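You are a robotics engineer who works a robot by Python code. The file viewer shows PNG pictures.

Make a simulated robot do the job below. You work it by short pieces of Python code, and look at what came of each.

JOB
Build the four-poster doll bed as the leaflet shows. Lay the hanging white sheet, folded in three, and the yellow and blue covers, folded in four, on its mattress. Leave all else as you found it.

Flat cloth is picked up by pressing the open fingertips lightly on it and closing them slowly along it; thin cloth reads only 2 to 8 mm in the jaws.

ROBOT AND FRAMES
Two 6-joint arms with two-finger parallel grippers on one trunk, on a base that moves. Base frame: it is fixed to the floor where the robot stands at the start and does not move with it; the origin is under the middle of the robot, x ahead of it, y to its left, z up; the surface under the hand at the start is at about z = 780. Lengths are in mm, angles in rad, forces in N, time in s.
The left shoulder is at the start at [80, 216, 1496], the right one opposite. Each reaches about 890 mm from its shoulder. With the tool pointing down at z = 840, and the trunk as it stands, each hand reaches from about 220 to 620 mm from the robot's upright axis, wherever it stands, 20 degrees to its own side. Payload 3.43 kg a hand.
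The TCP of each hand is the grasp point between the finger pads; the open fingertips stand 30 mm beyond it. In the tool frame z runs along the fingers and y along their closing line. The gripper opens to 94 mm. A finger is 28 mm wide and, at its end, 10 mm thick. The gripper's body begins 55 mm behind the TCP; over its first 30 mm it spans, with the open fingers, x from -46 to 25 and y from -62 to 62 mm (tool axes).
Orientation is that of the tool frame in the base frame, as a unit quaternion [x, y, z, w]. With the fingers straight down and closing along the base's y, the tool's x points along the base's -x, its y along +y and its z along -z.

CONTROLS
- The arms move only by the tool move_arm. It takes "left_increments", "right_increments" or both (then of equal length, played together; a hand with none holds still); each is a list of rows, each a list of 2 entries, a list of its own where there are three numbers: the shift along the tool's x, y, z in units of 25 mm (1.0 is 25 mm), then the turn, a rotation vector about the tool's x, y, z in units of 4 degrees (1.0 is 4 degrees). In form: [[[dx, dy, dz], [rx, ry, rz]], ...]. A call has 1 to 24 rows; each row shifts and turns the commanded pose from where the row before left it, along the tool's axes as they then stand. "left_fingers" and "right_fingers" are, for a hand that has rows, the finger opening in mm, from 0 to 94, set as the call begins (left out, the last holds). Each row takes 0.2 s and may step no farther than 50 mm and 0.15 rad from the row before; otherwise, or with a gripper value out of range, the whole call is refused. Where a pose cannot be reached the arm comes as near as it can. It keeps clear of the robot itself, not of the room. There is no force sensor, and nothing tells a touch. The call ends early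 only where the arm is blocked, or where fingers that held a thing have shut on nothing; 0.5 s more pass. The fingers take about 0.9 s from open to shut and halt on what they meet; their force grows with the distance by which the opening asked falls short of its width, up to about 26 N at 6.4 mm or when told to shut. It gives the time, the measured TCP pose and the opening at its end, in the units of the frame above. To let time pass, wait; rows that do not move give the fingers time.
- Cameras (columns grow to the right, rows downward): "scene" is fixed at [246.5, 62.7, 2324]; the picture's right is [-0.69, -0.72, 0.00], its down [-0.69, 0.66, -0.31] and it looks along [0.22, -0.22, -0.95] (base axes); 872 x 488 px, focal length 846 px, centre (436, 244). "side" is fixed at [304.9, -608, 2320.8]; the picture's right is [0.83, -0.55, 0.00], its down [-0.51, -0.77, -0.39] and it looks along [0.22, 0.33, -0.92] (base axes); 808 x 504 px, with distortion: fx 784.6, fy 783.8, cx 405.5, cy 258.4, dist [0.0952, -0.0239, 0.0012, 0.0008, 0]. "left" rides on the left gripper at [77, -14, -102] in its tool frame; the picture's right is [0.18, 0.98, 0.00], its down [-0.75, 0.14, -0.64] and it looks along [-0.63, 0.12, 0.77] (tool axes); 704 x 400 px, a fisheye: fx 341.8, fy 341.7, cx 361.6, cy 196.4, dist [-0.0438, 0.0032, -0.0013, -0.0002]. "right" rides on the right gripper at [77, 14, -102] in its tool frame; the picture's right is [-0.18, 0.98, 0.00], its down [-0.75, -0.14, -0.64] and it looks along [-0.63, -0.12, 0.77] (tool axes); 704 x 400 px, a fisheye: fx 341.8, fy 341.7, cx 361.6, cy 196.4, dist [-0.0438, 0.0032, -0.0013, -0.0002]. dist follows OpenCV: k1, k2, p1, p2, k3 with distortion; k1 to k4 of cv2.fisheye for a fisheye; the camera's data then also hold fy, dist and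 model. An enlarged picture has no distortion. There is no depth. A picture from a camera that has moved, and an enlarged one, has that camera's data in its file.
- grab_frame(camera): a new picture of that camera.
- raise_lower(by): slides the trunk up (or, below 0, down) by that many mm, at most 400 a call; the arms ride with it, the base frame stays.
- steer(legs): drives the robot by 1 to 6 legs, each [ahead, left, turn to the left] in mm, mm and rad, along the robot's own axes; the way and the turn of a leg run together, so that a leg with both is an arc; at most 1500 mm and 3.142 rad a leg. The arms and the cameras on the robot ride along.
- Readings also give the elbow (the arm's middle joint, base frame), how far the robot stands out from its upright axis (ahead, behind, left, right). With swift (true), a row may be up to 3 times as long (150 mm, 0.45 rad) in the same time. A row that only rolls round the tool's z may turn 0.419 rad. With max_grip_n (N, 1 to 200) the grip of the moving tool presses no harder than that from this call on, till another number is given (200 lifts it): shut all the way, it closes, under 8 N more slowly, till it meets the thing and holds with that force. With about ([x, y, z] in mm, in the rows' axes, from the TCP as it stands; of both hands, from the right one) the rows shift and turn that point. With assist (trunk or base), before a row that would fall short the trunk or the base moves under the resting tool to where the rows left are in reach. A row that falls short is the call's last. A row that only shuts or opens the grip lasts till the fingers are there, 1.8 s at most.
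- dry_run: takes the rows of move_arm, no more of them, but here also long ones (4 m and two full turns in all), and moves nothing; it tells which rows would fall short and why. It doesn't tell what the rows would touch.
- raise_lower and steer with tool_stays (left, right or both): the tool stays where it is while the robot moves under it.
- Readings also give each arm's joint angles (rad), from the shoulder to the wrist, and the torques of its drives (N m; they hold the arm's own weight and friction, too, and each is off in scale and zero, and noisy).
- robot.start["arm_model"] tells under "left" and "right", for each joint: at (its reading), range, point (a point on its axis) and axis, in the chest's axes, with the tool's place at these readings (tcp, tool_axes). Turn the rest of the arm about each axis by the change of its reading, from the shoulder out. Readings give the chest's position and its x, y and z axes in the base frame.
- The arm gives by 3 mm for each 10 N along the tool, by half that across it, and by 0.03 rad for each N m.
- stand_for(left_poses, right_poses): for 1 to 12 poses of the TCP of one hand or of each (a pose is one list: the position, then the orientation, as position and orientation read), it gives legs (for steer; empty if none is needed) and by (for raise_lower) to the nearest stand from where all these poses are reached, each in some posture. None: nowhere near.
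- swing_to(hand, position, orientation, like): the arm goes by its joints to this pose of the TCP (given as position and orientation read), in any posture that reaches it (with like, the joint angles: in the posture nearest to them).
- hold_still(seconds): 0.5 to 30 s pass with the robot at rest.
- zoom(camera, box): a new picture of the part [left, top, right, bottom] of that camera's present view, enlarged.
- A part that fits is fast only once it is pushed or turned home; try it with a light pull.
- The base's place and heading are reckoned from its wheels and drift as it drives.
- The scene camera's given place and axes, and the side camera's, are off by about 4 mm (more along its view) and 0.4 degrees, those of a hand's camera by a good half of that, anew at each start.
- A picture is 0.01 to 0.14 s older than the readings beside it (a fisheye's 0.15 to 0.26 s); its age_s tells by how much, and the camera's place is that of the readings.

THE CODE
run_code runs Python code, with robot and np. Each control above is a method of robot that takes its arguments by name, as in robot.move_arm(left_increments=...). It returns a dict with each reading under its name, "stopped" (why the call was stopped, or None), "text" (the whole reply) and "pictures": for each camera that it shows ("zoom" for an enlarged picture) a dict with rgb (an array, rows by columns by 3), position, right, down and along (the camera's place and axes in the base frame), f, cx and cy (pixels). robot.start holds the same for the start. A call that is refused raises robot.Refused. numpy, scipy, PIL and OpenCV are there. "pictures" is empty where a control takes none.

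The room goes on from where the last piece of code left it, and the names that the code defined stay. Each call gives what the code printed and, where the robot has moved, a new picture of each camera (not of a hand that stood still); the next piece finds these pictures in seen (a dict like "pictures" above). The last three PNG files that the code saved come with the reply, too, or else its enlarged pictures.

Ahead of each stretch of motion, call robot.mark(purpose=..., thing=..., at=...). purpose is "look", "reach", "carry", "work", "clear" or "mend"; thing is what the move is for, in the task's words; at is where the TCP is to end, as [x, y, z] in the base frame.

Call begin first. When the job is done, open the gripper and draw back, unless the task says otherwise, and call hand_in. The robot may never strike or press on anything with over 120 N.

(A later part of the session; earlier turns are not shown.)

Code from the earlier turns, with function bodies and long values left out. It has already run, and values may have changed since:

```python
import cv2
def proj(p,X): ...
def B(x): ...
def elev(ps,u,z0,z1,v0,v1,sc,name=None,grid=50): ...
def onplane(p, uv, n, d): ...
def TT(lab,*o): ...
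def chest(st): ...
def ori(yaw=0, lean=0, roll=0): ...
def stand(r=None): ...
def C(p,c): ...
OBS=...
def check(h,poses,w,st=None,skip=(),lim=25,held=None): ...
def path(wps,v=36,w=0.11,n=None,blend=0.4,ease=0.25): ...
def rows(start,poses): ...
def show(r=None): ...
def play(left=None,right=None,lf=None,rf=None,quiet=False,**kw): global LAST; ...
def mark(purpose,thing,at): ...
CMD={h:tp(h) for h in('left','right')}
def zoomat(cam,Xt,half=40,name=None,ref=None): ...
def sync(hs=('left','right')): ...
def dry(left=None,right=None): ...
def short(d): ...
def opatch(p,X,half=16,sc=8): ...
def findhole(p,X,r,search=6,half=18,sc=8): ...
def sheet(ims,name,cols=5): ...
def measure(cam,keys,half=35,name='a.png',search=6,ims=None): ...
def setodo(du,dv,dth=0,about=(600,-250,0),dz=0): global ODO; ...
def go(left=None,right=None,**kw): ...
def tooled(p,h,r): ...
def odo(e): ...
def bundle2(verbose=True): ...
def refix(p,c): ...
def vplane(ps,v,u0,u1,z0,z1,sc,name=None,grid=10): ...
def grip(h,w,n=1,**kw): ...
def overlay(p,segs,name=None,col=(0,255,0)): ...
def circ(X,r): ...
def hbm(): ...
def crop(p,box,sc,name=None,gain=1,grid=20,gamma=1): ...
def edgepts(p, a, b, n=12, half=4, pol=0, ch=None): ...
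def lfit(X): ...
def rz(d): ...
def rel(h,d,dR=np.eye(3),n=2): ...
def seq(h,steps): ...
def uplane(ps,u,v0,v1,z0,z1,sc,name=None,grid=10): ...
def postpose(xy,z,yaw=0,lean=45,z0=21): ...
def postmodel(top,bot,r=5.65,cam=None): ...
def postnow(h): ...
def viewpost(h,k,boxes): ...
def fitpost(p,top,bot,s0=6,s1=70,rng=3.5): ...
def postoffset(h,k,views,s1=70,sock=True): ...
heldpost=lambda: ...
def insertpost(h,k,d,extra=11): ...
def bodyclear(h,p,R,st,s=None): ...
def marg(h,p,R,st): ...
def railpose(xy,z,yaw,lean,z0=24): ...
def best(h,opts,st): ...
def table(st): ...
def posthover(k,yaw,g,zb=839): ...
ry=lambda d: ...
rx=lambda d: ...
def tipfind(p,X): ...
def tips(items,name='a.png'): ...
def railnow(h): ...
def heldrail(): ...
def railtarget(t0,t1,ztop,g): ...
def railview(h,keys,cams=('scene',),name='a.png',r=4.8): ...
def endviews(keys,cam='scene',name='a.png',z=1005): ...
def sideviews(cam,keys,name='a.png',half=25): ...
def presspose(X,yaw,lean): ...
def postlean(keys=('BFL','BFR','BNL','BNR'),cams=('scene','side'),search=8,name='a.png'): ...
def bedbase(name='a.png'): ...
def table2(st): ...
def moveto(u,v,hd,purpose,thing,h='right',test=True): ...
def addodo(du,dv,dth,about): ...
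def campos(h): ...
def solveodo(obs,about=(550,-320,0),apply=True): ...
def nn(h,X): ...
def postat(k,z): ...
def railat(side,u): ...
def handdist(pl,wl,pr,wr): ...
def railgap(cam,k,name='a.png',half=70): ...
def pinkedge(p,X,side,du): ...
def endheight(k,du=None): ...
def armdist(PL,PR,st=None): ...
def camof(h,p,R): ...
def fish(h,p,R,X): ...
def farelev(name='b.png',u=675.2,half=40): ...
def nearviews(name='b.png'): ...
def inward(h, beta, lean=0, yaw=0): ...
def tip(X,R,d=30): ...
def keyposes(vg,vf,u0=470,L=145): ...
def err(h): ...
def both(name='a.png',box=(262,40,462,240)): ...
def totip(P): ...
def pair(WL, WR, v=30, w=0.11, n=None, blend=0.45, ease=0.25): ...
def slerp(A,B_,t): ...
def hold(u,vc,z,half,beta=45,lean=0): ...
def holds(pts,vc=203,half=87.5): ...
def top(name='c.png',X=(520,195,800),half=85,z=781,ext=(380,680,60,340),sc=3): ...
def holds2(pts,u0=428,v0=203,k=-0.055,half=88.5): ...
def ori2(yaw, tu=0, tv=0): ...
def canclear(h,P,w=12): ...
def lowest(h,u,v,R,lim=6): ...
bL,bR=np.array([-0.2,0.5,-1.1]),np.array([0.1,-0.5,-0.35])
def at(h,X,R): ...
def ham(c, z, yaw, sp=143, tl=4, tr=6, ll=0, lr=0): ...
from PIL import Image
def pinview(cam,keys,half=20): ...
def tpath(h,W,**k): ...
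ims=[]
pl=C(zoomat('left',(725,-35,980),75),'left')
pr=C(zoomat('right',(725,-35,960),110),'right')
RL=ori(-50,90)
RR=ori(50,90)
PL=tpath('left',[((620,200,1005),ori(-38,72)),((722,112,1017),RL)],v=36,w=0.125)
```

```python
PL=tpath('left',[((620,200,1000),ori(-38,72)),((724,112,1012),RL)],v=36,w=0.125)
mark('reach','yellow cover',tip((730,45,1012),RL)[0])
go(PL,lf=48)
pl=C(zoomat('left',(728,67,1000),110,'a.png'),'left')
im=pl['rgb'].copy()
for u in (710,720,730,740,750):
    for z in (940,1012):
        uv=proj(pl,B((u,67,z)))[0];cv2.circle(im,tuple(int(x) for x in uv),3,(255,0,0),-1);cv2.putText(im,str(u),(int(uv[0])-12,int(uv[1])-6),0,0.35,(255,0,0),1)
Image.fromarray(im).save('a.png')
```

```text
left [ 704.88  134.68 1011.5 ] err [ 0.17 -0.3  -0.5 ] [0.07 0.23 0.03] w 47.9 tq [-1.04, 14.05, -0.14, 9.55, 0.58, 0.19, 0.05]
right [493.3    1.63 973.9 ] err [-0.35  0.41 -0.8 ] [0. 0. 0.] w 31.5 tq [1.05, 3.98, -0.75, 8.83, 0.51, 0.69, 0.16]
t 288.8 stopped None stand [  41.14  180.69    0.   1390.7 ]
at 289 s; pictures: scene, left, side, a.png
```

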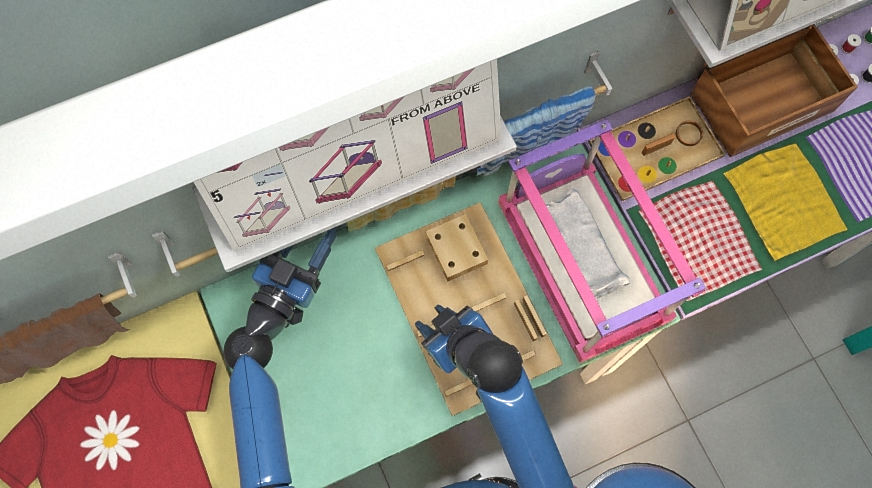

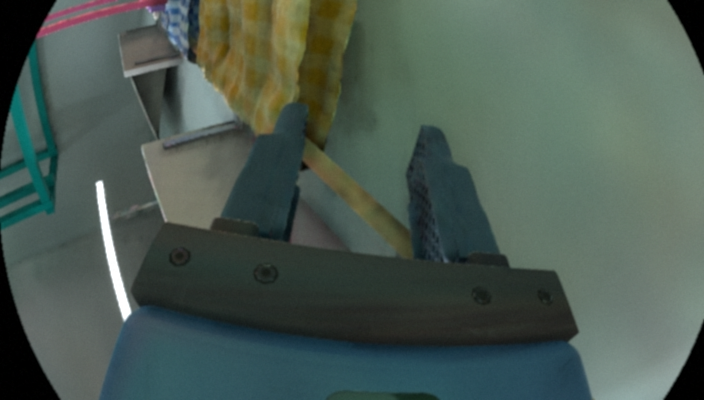

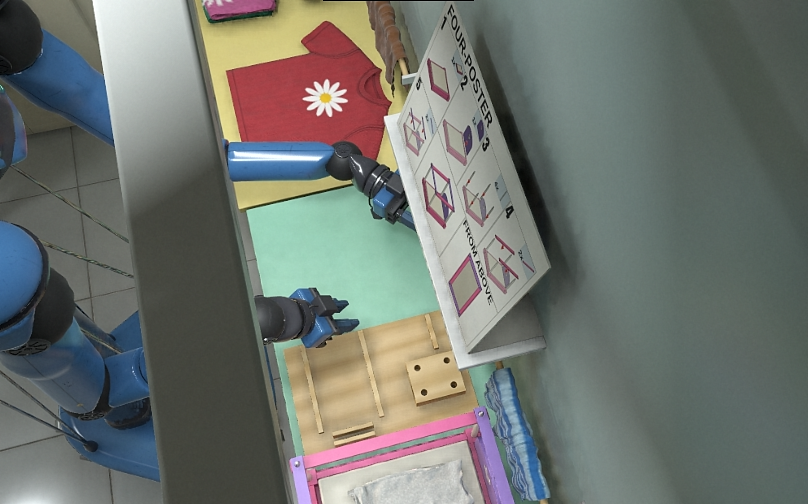

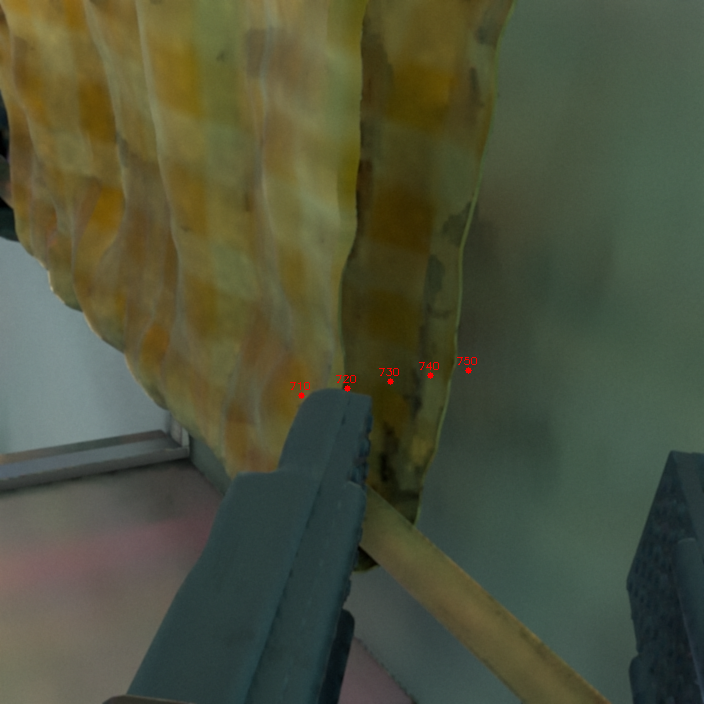

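```python
PL=tpath('left',[((733,85,1012),RL),((733,45,1012),RL)],v=20)
check('left',PL,54,skip=('cloths',))
go(PL,lf=54)
play([CMD['left']]*1,lf=0)
```

```text
left rows 5 joint margin 0.25 {'finger/rod': (12.0, 0), 'body/rod': (5.4, 2), 'finger/wall': (19.7, 4)}
left [ 713.89   67.56 1011.1 ] err [ 0.17 -0.42 -0.9 ] [0.07 0.23 0.03] w 53.8 tq [-1.42, 16.02, -0.02, 9.38, 0.51, 0.07, -0.02]
right [493.24   1.5  973.8 ] err [-0.41  0.28 -0.9 ] [0. 0. 0.] w 31.5 tq [0.8, 4.31, -0.68, 8.93, 0.52, 0.7, 0.17]
t 290.2 stopped None stand [  41.07  180.56    0.   1390.7 ]
left [ 713.32   68.   1011.6 ] err [-0.4   0.02 -0.4 ] [0.17 0.29 0.14] w 2.3 tq [-1.28, 15.7, -0.33, 8.59, 0.49, -0.02, -0.02]
right [493.18   1.69 973.9 ] err [-0.48  0.47 -0.8 ] [0. 0. 0.] w 31.5 tq [0.9, 4.2, -0.73, 8.89, 0.43, 0.73, 0.2]
t 291.4 stopped None stand [  40.88  180.82    0.   1390.7 ]
at 292 s; pictures: scene, left, side
```

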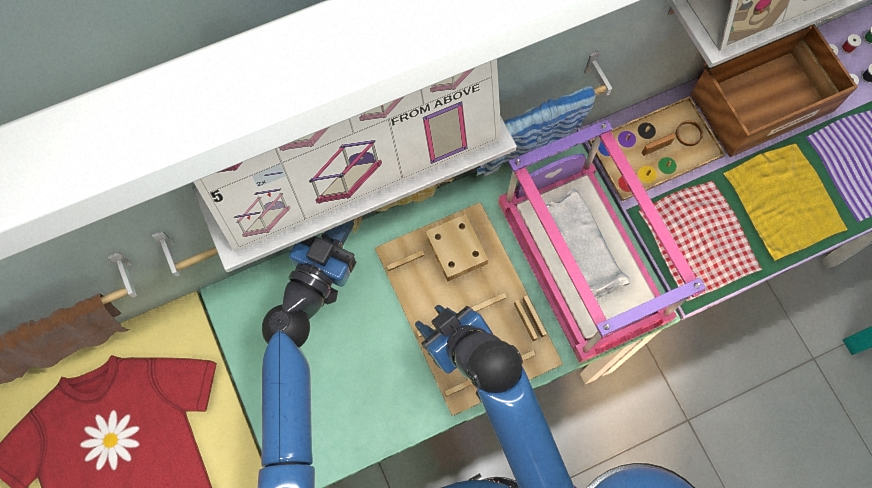

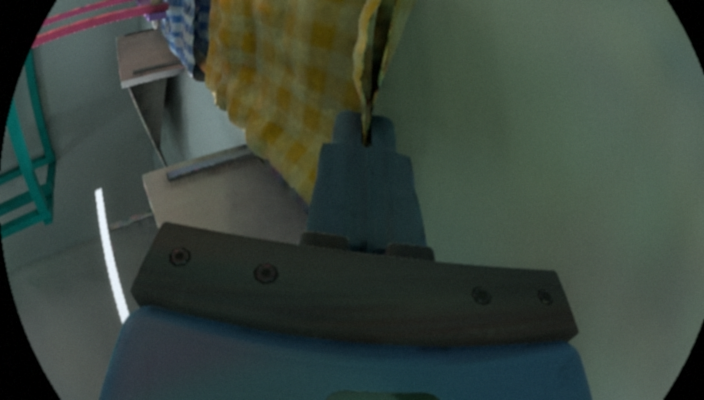

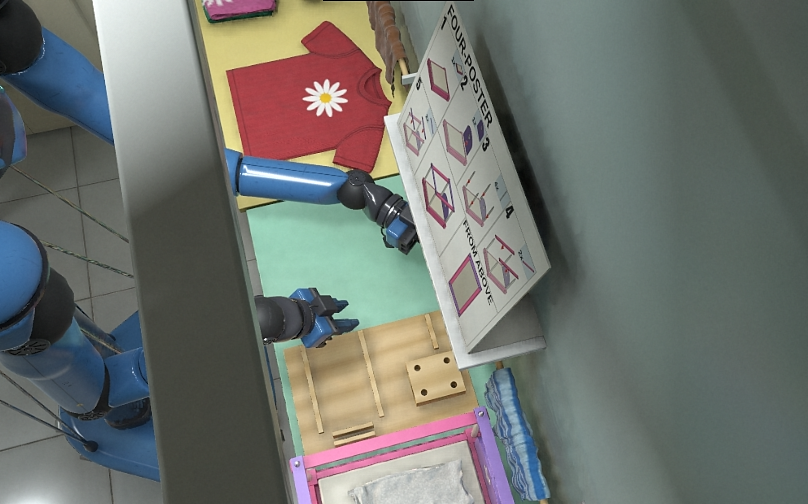

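```python
mark('carry','yellow cover',tip((731,255,1014),RL)[0])
PL=tpath('left',[((731.5,110,1014),RL)],v=16)
go(PL)
pr=C(zoomat('right',(725,10,960),110),'right')
elev([pr],720,890,1080,-170,200,3,'b.png',20)
```

```text
left [ 711.72  132.54 1012.9 ] err [-0.5  -0.44 -1.1 ] [0.17 0.29 0.14] w 2.3 tq [-0.48, 15.31, -0.39, 9.41, 0.53, 0.04, 0.06]
right [493.08   1.66 973.9 ] err [-0.57  0.44 -0.8 ] [0. 0. 0.] w 31.5 tq [0.8, 4.19, -0.83, 8.89, 0.43, 0.71, 0.21]
t 293.5 stopped None stand [  40.88  180.82    0.   1390.7 ]
at 293 s; pictures: scene, left, side, b.png
```

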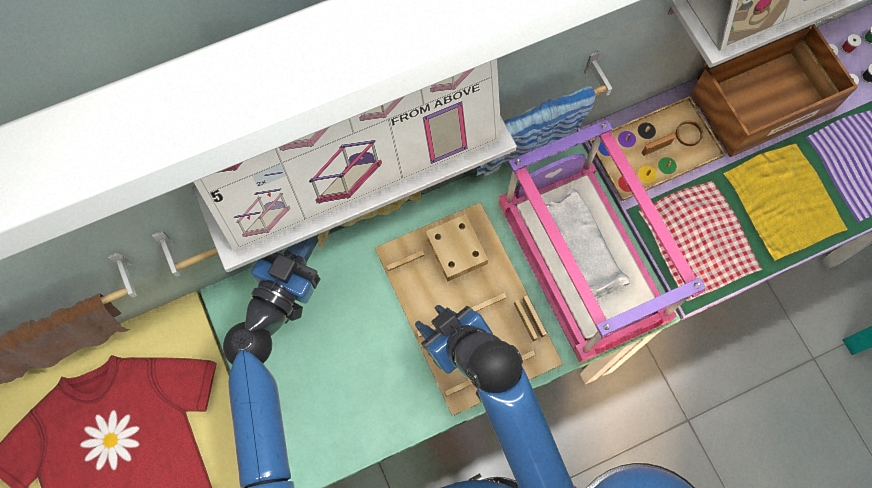

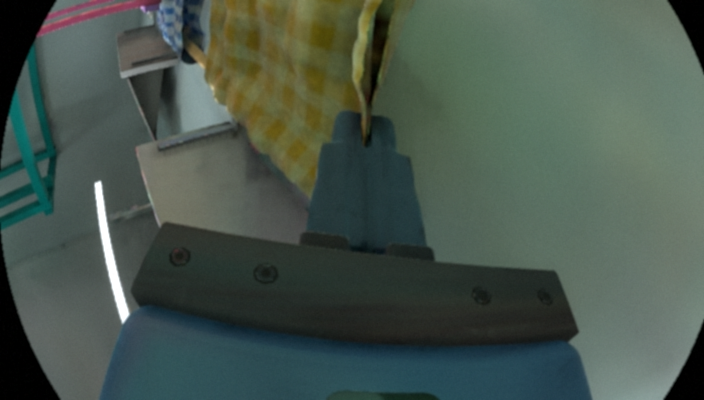

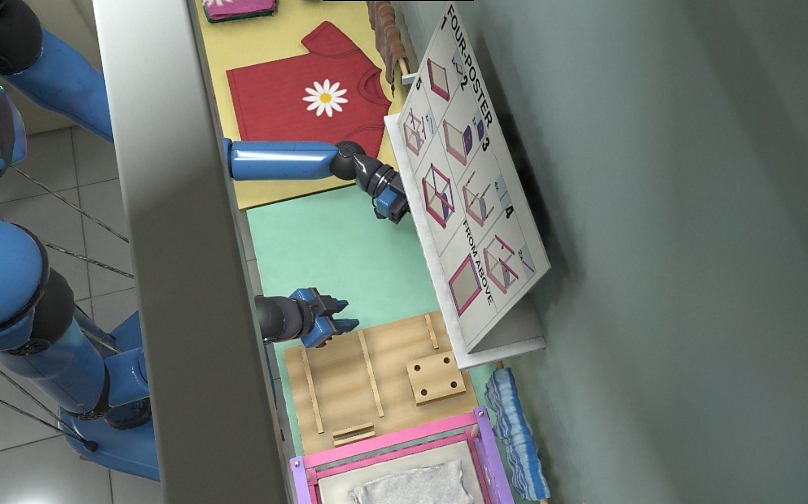

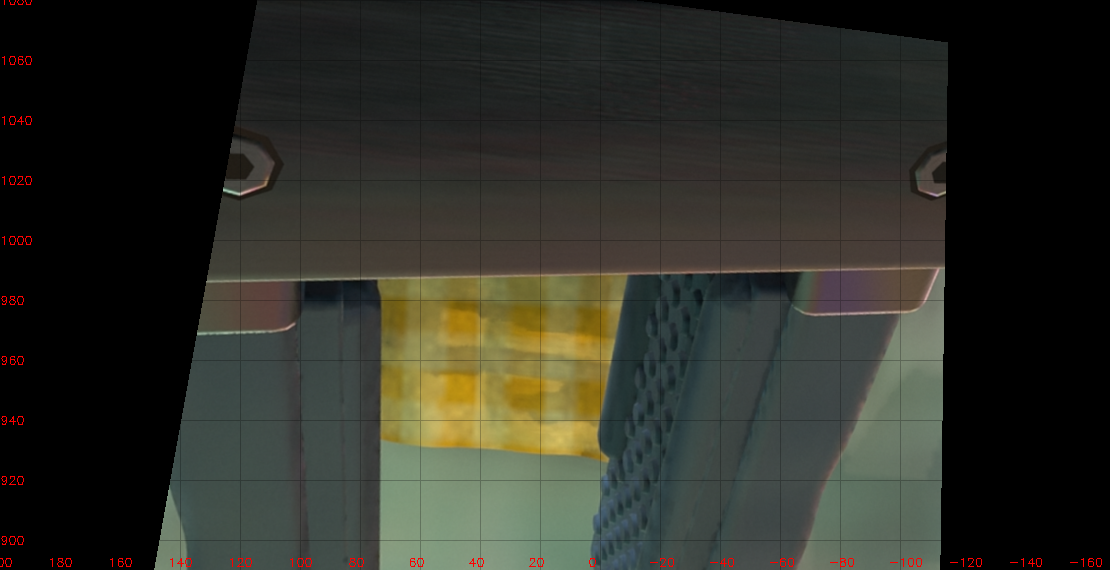

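```python
PR=tpath('right',[((600,15,948),ori(38,70)),((680,28,940),RR)],v=30,w=0.125)
PL=tpath('left',[((731,255,1014),RL)],n=len(PR))
print(len(PL),short(dry(PL,PR)),armdist(PL,PR));check('left',PL,4,skip=('cloths',));check('right',PR,32,skip=('cloths',))
```

```text
11 every row is in reach [177, 179, 183, 190, 198, 201, 202, 204, 206, 210, 212]
left rows 11 joint margin 0.37 {'finger/rod': (10.0, 0), 'body/rod': (6.6, 0), 'body/brL': (1.0, 9), 'body/brown': (18.2, 10)}
right rows 11 joint margin 0.32 {'cam/block': (22.0, 10)}
at 293 s; pictures: scene, side
```

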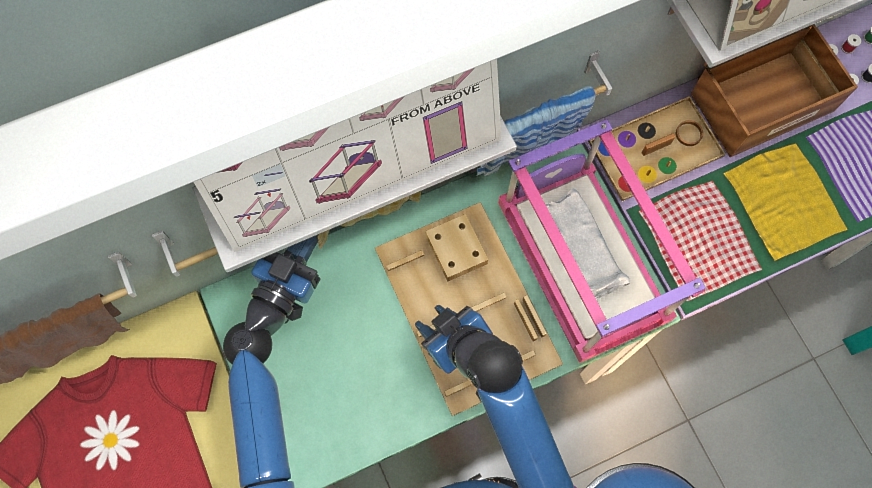

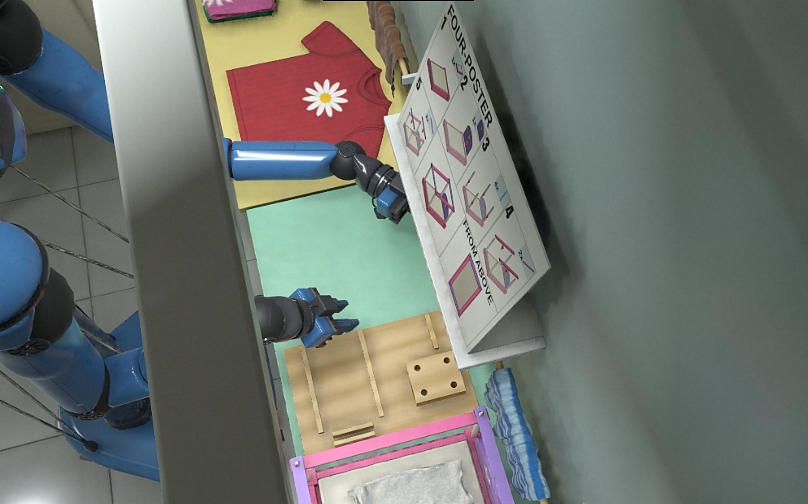

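```python
RL2=ori(-42,90)
PL=tpath('left',[((730,255,1013),RL2)],n=len(PR))
check('left',PL,4,skip=('cloths',));check('left',PL[-1:],46,skip=('cloths',))
go(PL,PR)
```

```text
left rows 11 joint margin 0.36 {'finger/rod': (10.0, 0), 'body/rod': (7.2, 0), 'body/brL': (14.7, 9)}
left rows 1 joint margin 0.47 {'finger/rod': (11.0, 0), 'body/rod': (21.3, 0), 'finger/brL': (16.5, 0), 'body/brL': (15.2, 0)}
left [ 708.06  275.28 1012.9 ] err [ 0.35  0.21 -0.1 ] [ 0.02  0.08 -0.32] w 2.3 tq [-0.8, 11.0, -0.21, 8.47, 0.41, 0.23, 0.06]
right [660.24   4.86 939.2 ] err [-0.48 -0.16 -0.8 ] [-0.14  0.2   0.05] w 31.5 tq [0.82, 14.15, -0.72, 8.03, 1.67, -0.6, 0.19]
t 296.3 stopped None stand [  40.73  180.66    0.   1390.7 ]
at 296 s; pictures: scene, right, left, side
```

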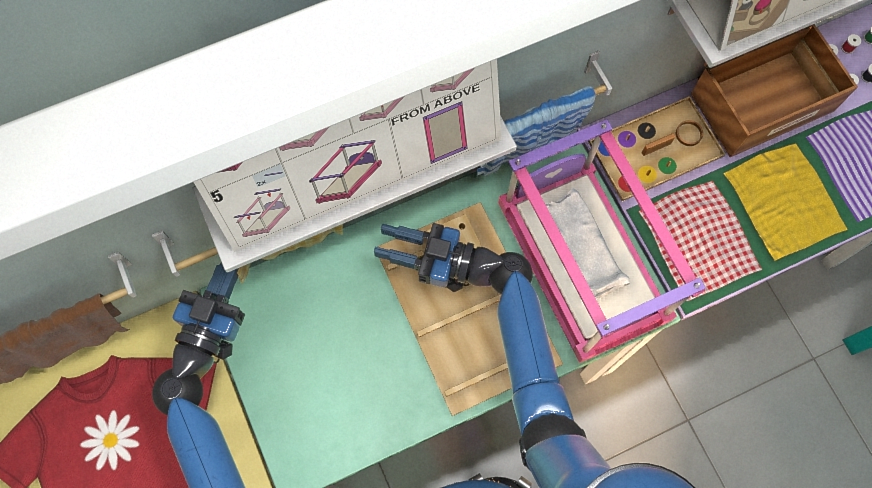

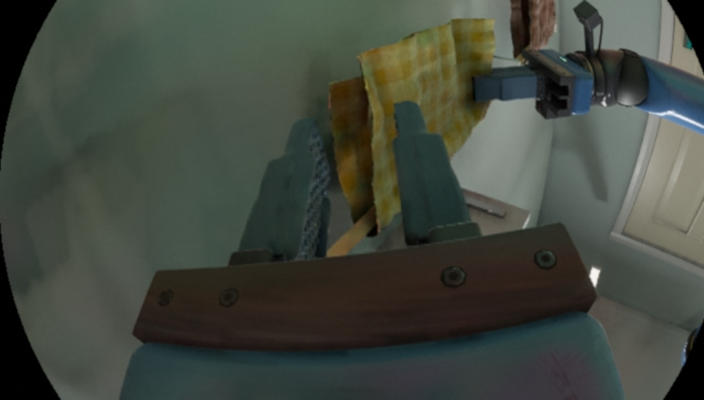

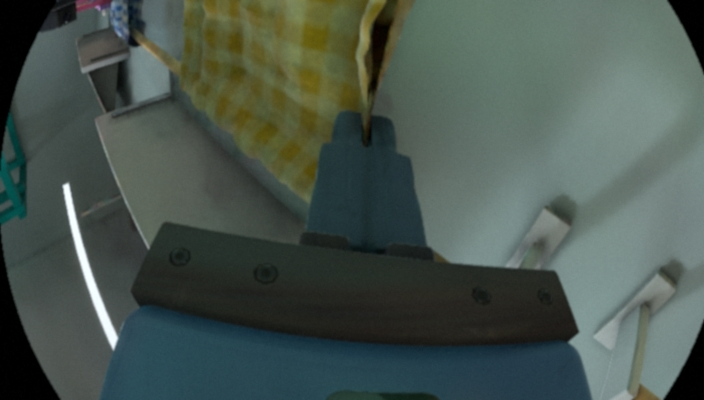

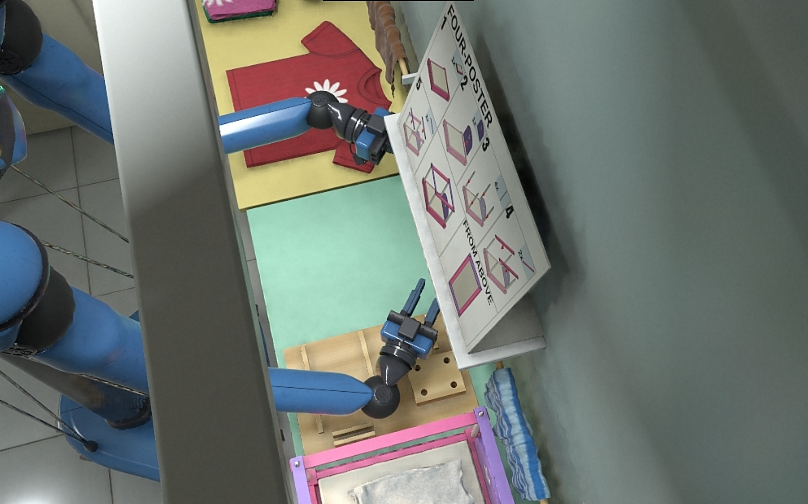

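```python
PL=[CMD['left']]*3+tpath('left',[((716,290,1008),RL2),((700,303,975),ori(-46,90)),((698,303,940),RL)],v=22)
check('left',PL,40,skip=('cloths',))
mark('reach','yellow cover',tip((720,255,938),RL)[0])
go(PL,lf=40)
pl=C(zoomat('left',(720,250,940),110),'left');pr=C(zoomat('right',(720,150,940),100),'right')
sheet([pl['rgb'],pr['rgb']],'a.png',2)
```

```text
left rows 10 joint margin 0.47 {'finger/rod': (11.0, 0), 'body/rod': (21.3, 0), 'finger/brL': (13.9, 4), 'body/brL': (15.2, 0), 'body/brown': (19.5, 5)}
left [678.18 326.02 939.7 ] err [-0.53  0.04 -0.3 ] [-0.1  -0.06 -0.04] w 40.3 tq [-0.87, 13.63, -0.17, 8.01, 0.88, -0.09, -0.01]
right [660.36   5.11 939.3 ] err [-0.35  0.09 -0.7 ] [-0.14  0.2   0.05] w 31.5 tq [0.84, 14.38, -0.73, 8.28, 1.61, -0.51, 0.18]
t 299.5 stopped None stand [  40.88  180.82    0.   1390.7 ]
at 299 s; pictures: scene, right, left, side, a.png
```

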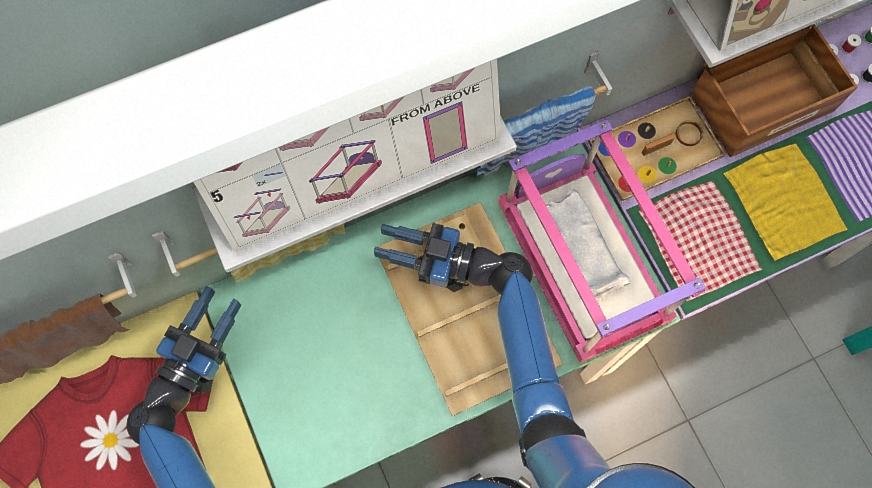

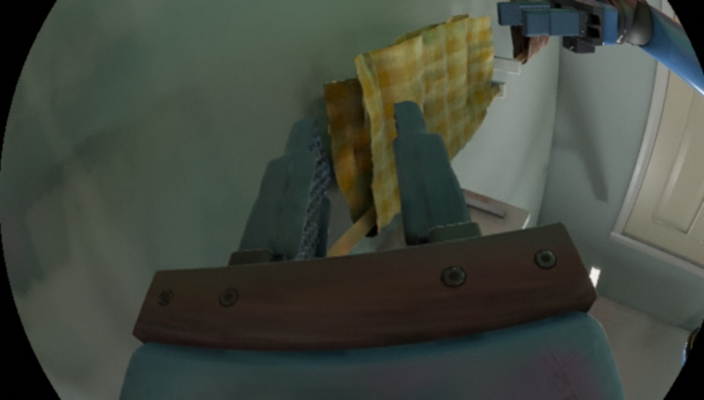

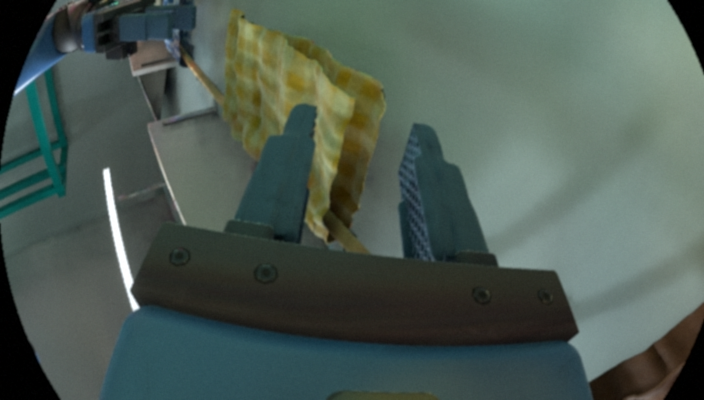

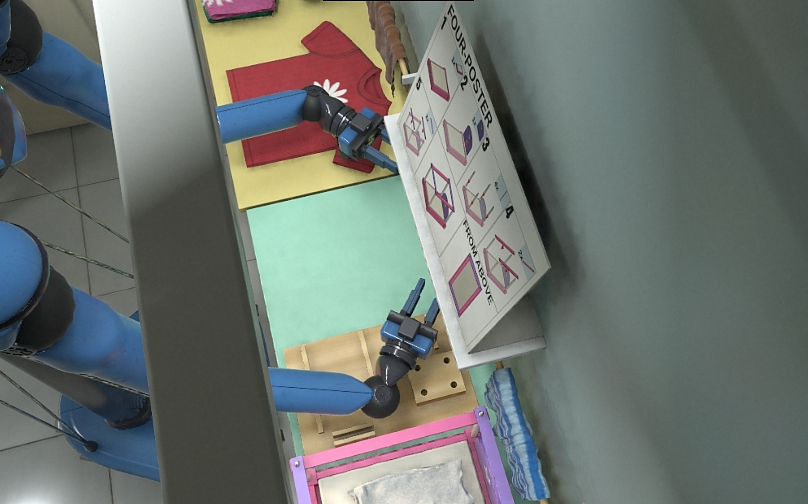

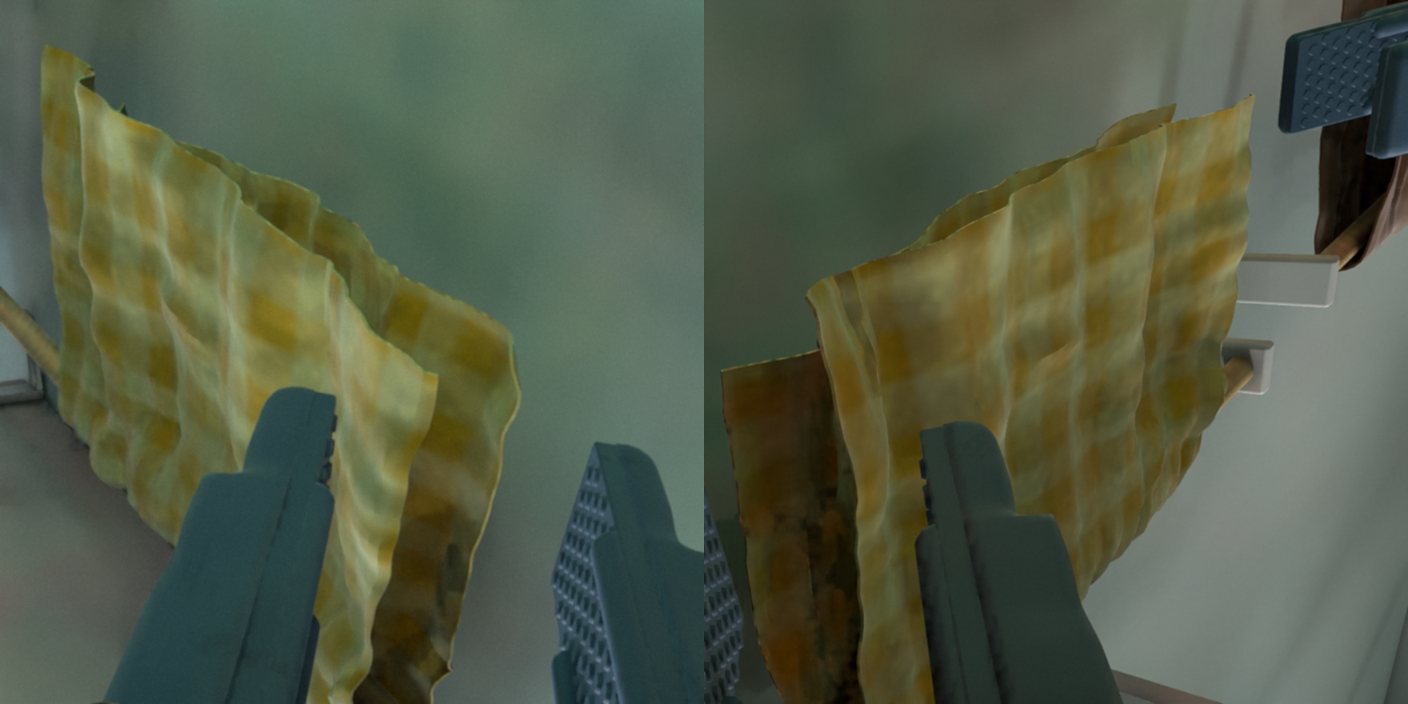

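```python
cL=TT('front left',(pl,(438,375)),(pr,(1254-704,95)))
cR=TT('front right',(pl,(46,45)),(pr,(805-704,296)))
bL_=TT('back left',(pl,(512,333)),(pr,(1176-704,104)))
for u in(735,745,755): print(onplane(pr,(721-704,371),[1,0,0],u))
print(bL,bR)
```

```text
front left [713.53 277.34 933.28] [-0.8  1.4 -0.4 -0.9]
front right [720.44  74.33 922.15] [ 0.1 -0.3  0.2  0.5]
back left [736.47 271.53 931.61] [-4.9  8.9 -2.4 -6.2]
[[735.    60.92 933.06]]
[[745.    69.13 937.55]]
[[755.    77.34 942.05]]
[-0.2  0.5 -1.1] [ 0.1  -0.5  -0.35]
at 299 s; pictures: none, as the robot has not moved
```

```python
gL=cL+[1,-22,9];gR=cR+[1,22,9]
WL=[(gL+[-2,30,0],RL),(gL-bL,RL)];WR=[(gR+[-3,-34,1],RR),(gR-bR,RR)]
PL,PR=pair(WL,WR,v=16)
print(len(PL),short(dry(PL,PR)),armdist(PL,PR));check('left',PL,32,skip=('cloths',));check('right',PR,32,skip=('cloths',))
go(PL,PR,lf=32,rf=32)
_=both('a.png')
```

```text
7 every row is in reach [237, 224, 210, 190, 165, 139, 126]
left rows 7 joint margin 0.43 {'body/brown': (13.3, 2)}
right rows 7 joint margin 0.33 {'cam/block': (16.5, 1)}
left [695.44 278.33 942.5 ] err [-0.01  0.5  -0.88] [-0.1  -0.06 -0.04] w 32.1 tq [-1.0, 13.17, -0.02, 8.51, 0.77, -0.15, 0.04]
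right [702.05  73.93 930.7 ] err [-0.    0.08 -0.8 ] [-0.05  0.07  0.05] w 31.5 tq [1.47, 16.53, -0.76, 8.52, 1.37, -0.7, 0.21]
t 301.3 stopped None stand [  41.11  180.78    0.   1390.7 ]
at 302 s; pictures: scene, right, left, side, a.png
```

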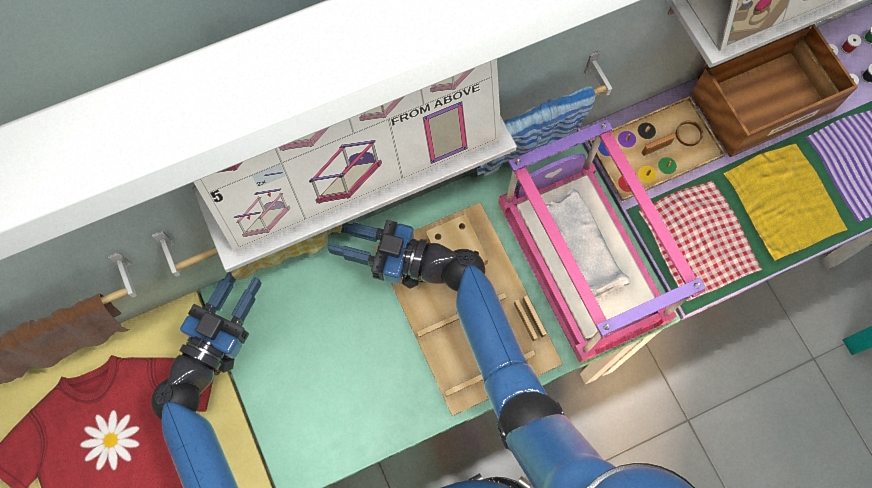

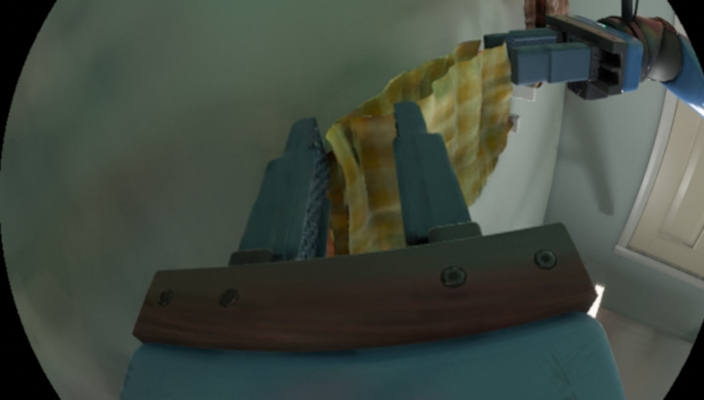

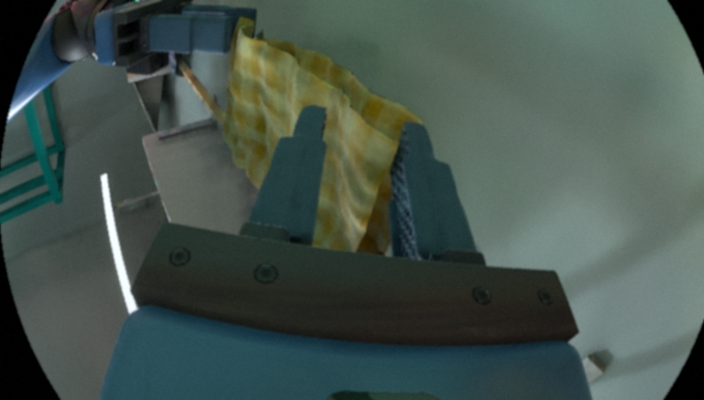

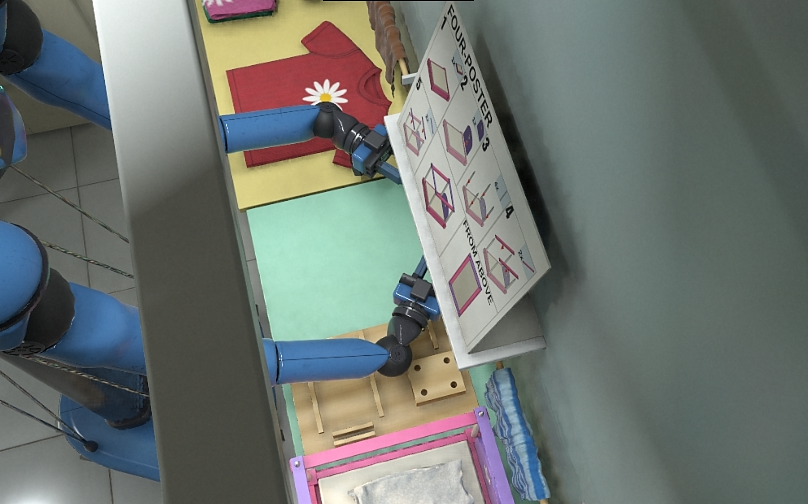

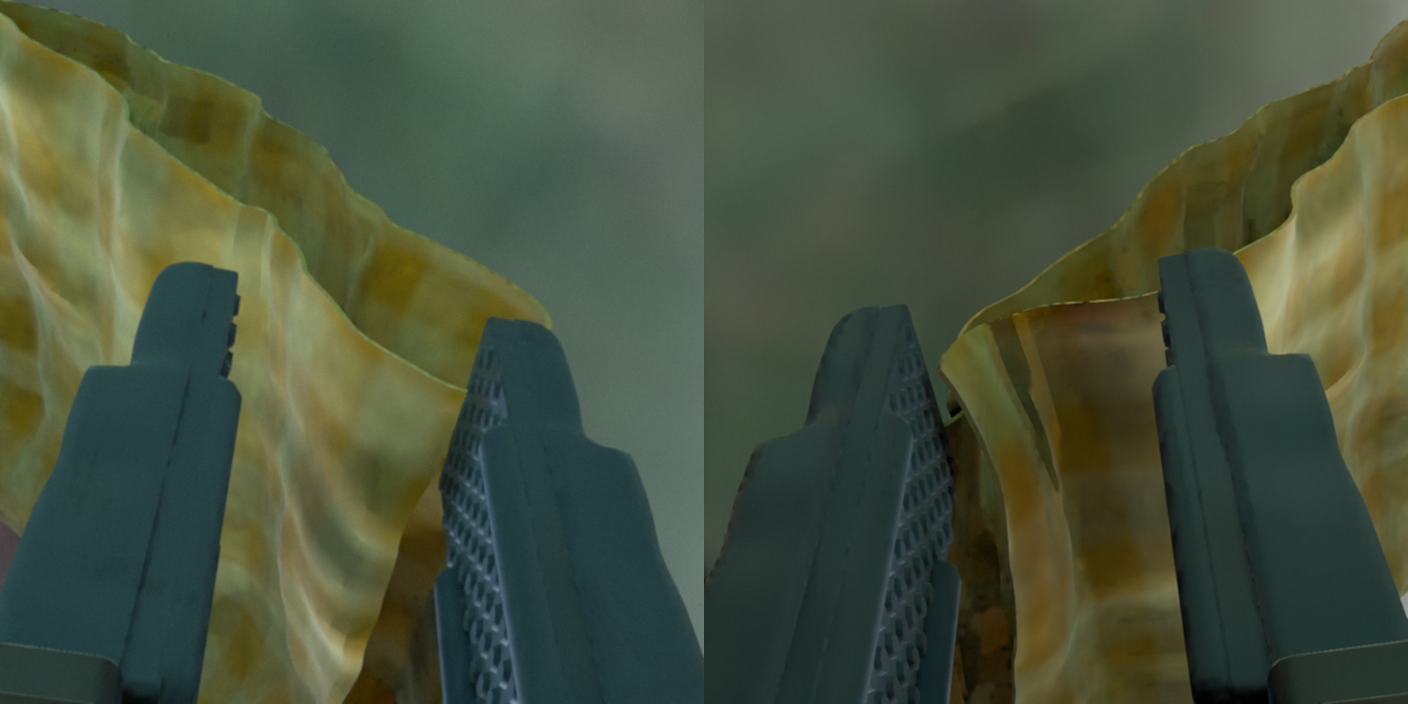

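```python
play([CMD['left']],[CMD['right']],lf=0,rf=0)
_=both('a.png')
import __main__
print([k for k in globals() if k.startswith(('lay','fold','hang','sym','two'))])
```

```text
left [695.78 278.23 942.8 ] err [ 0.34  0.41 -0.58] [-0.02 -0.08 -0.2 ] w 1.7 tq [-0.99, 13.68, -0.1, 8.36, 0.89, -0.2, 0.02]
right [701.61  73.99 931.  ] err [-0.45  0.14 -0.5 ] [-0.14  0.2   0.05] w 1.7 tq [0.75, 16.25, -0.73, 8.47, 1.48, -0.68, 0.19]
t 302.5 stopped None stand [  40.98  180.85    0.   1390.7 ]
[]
at 303 s; pictures: scene, right, left, side, a.png
```

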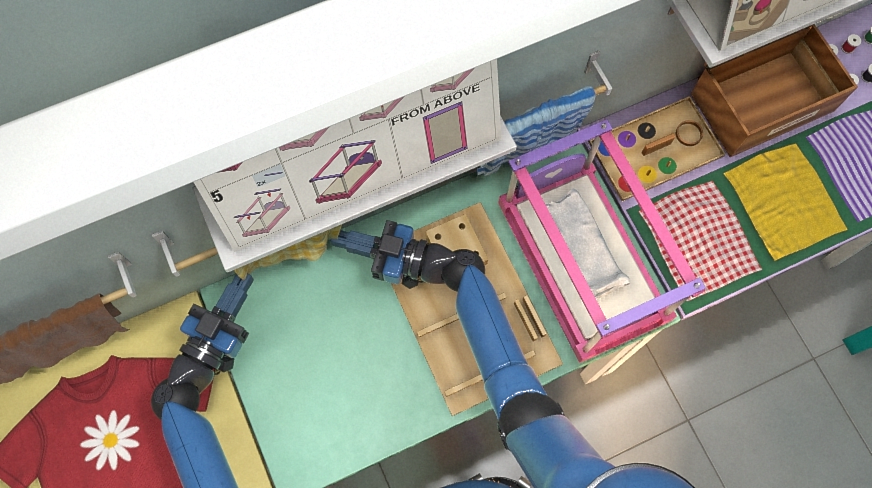

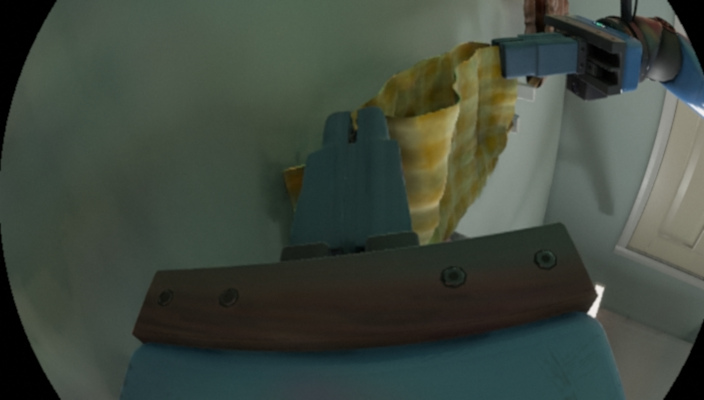

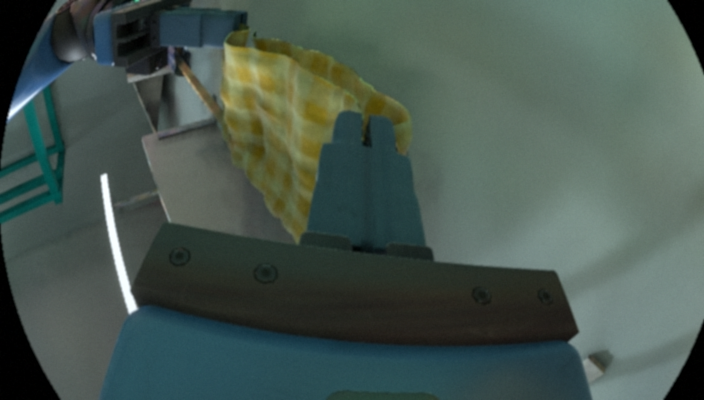

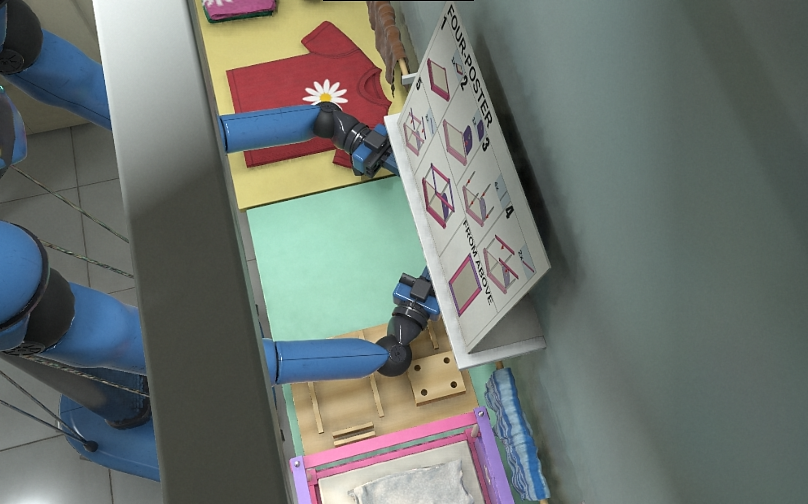

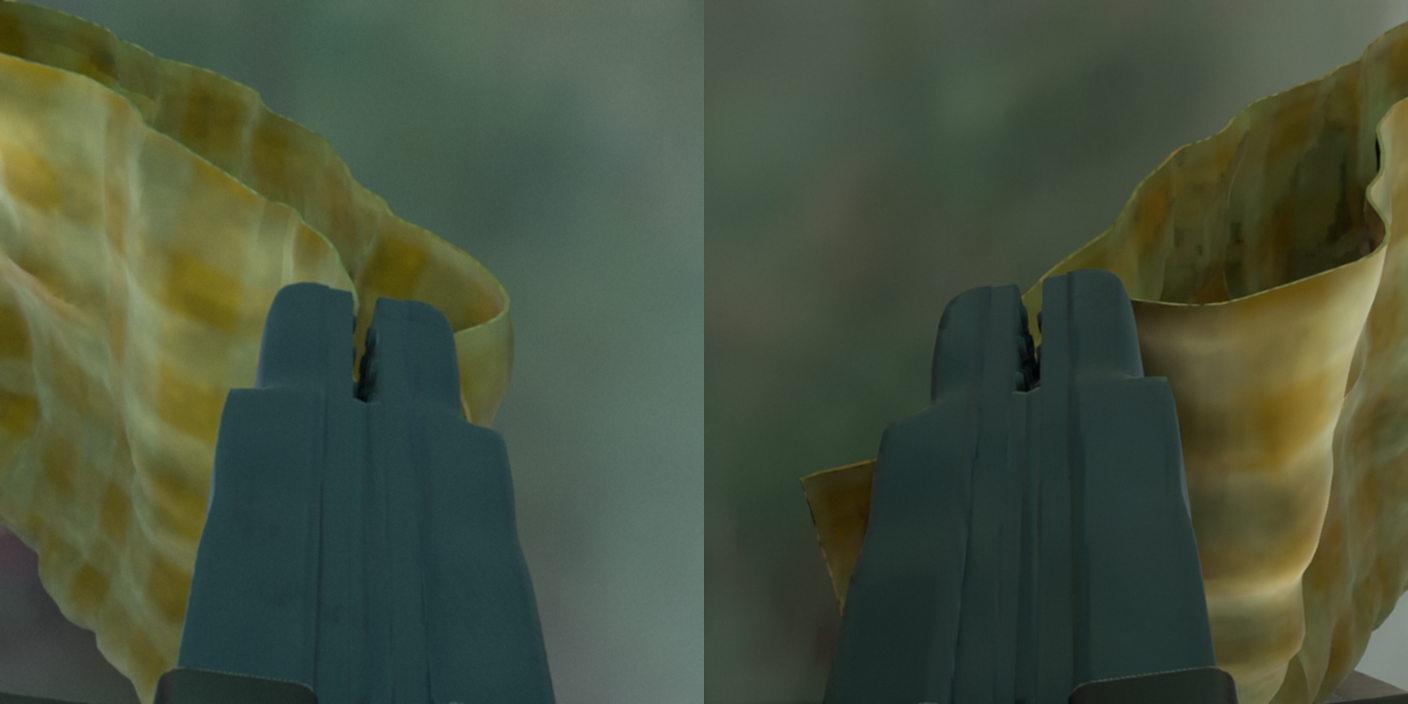

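```python
def sym(u,z,vc,hs,beta,lean):
    return ((u,vc+hs,z),inward('left',beta,lean)),((u,vc-hs,z),inward('right',beta,lean))
def pulloff(vc0,vc,hs0,hs):
    EL,ER=inward('left',40,30),inward('right',40,30);WL=[];WR=[]
    for (u,z),t in zip([(668,962),(610,1015),(520,1068),(450,1060)],(0.15,0.45,0.85,1)):
        c=vc0+(vc-vc0)*t;s=hs0+(hs-hs0)*t
        WL.append(((u,c+s,z),slerp(RL,EL,t)));WR.append(((u,c-s,z),slerp(RR,ER,t)))
    return WL,WR
WL,WR=pulloff(176,185,80.5,83)
PL,PR=pair(WL,WR,v=26)
print(len(PL),short(dry(PL,PR)),armdist(PL,PR));check('left',PL,4,skip=('cloths',));check('right',PR,4,skip=('cloths',))
```

```text
16 every row is in reach [127, 127, 128, 129, 130, 131, 131, 132, 132, 132, 133, 133, 134, 134, 134, 134]
left rows 16 joint margin 0.17 {}
right rows 16 joint margin 0.19 {}
at 303 s; pictures: scene, side
```

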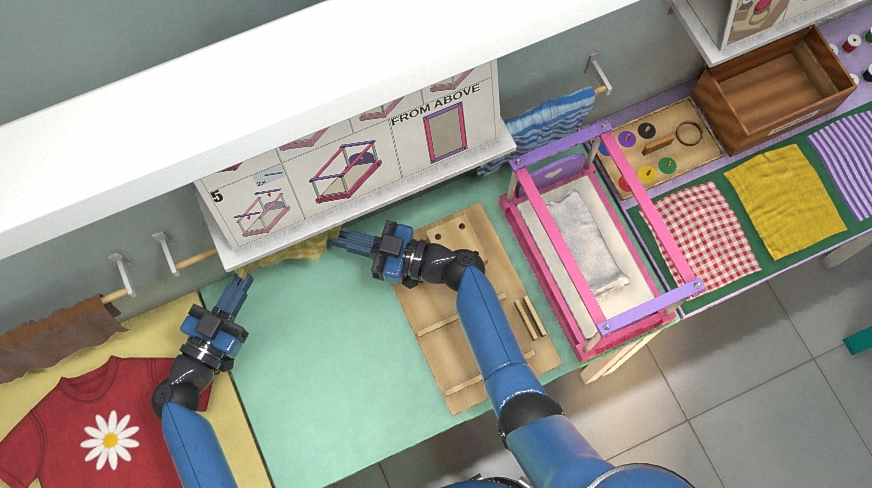

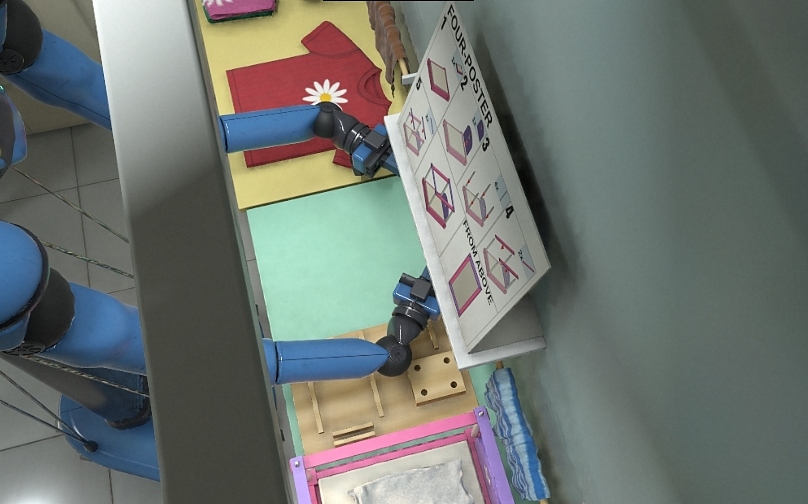

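```python
mark('carry','yellow cover',(450,185,1080))
go(PL,PR)
pl=C(zoomat('left',(455,185,900),150),'left');pr=C(zoomat('right',(455,185,900),150),'right')
sheet([pl['rgb'],pr['rgb']],'a.png',2)
```

```text
left [ 440.6   290.98 1076.4 ] err [ 0.24  0.   -0.3 ] [-0.05 -0.04 -0.01] w 1.7 tq [-0.92, 5.07, -0.15, 7.37, 0.67, 0.75, 0.0]
right [ 440.04   79.33 1076.  ] err [-0.31  0.31 -0.7 ] [-0.07  0.12  0.05] w 1.7 tq [0.36, 4.44, -0.74, 7.86, 1.14, 0.68, 0.3]
t 307.0 stopped None stand [  41.07  180.88    0.   1390.7 ]
at 308 s; pictures: scene, right, left, side, a.png
```

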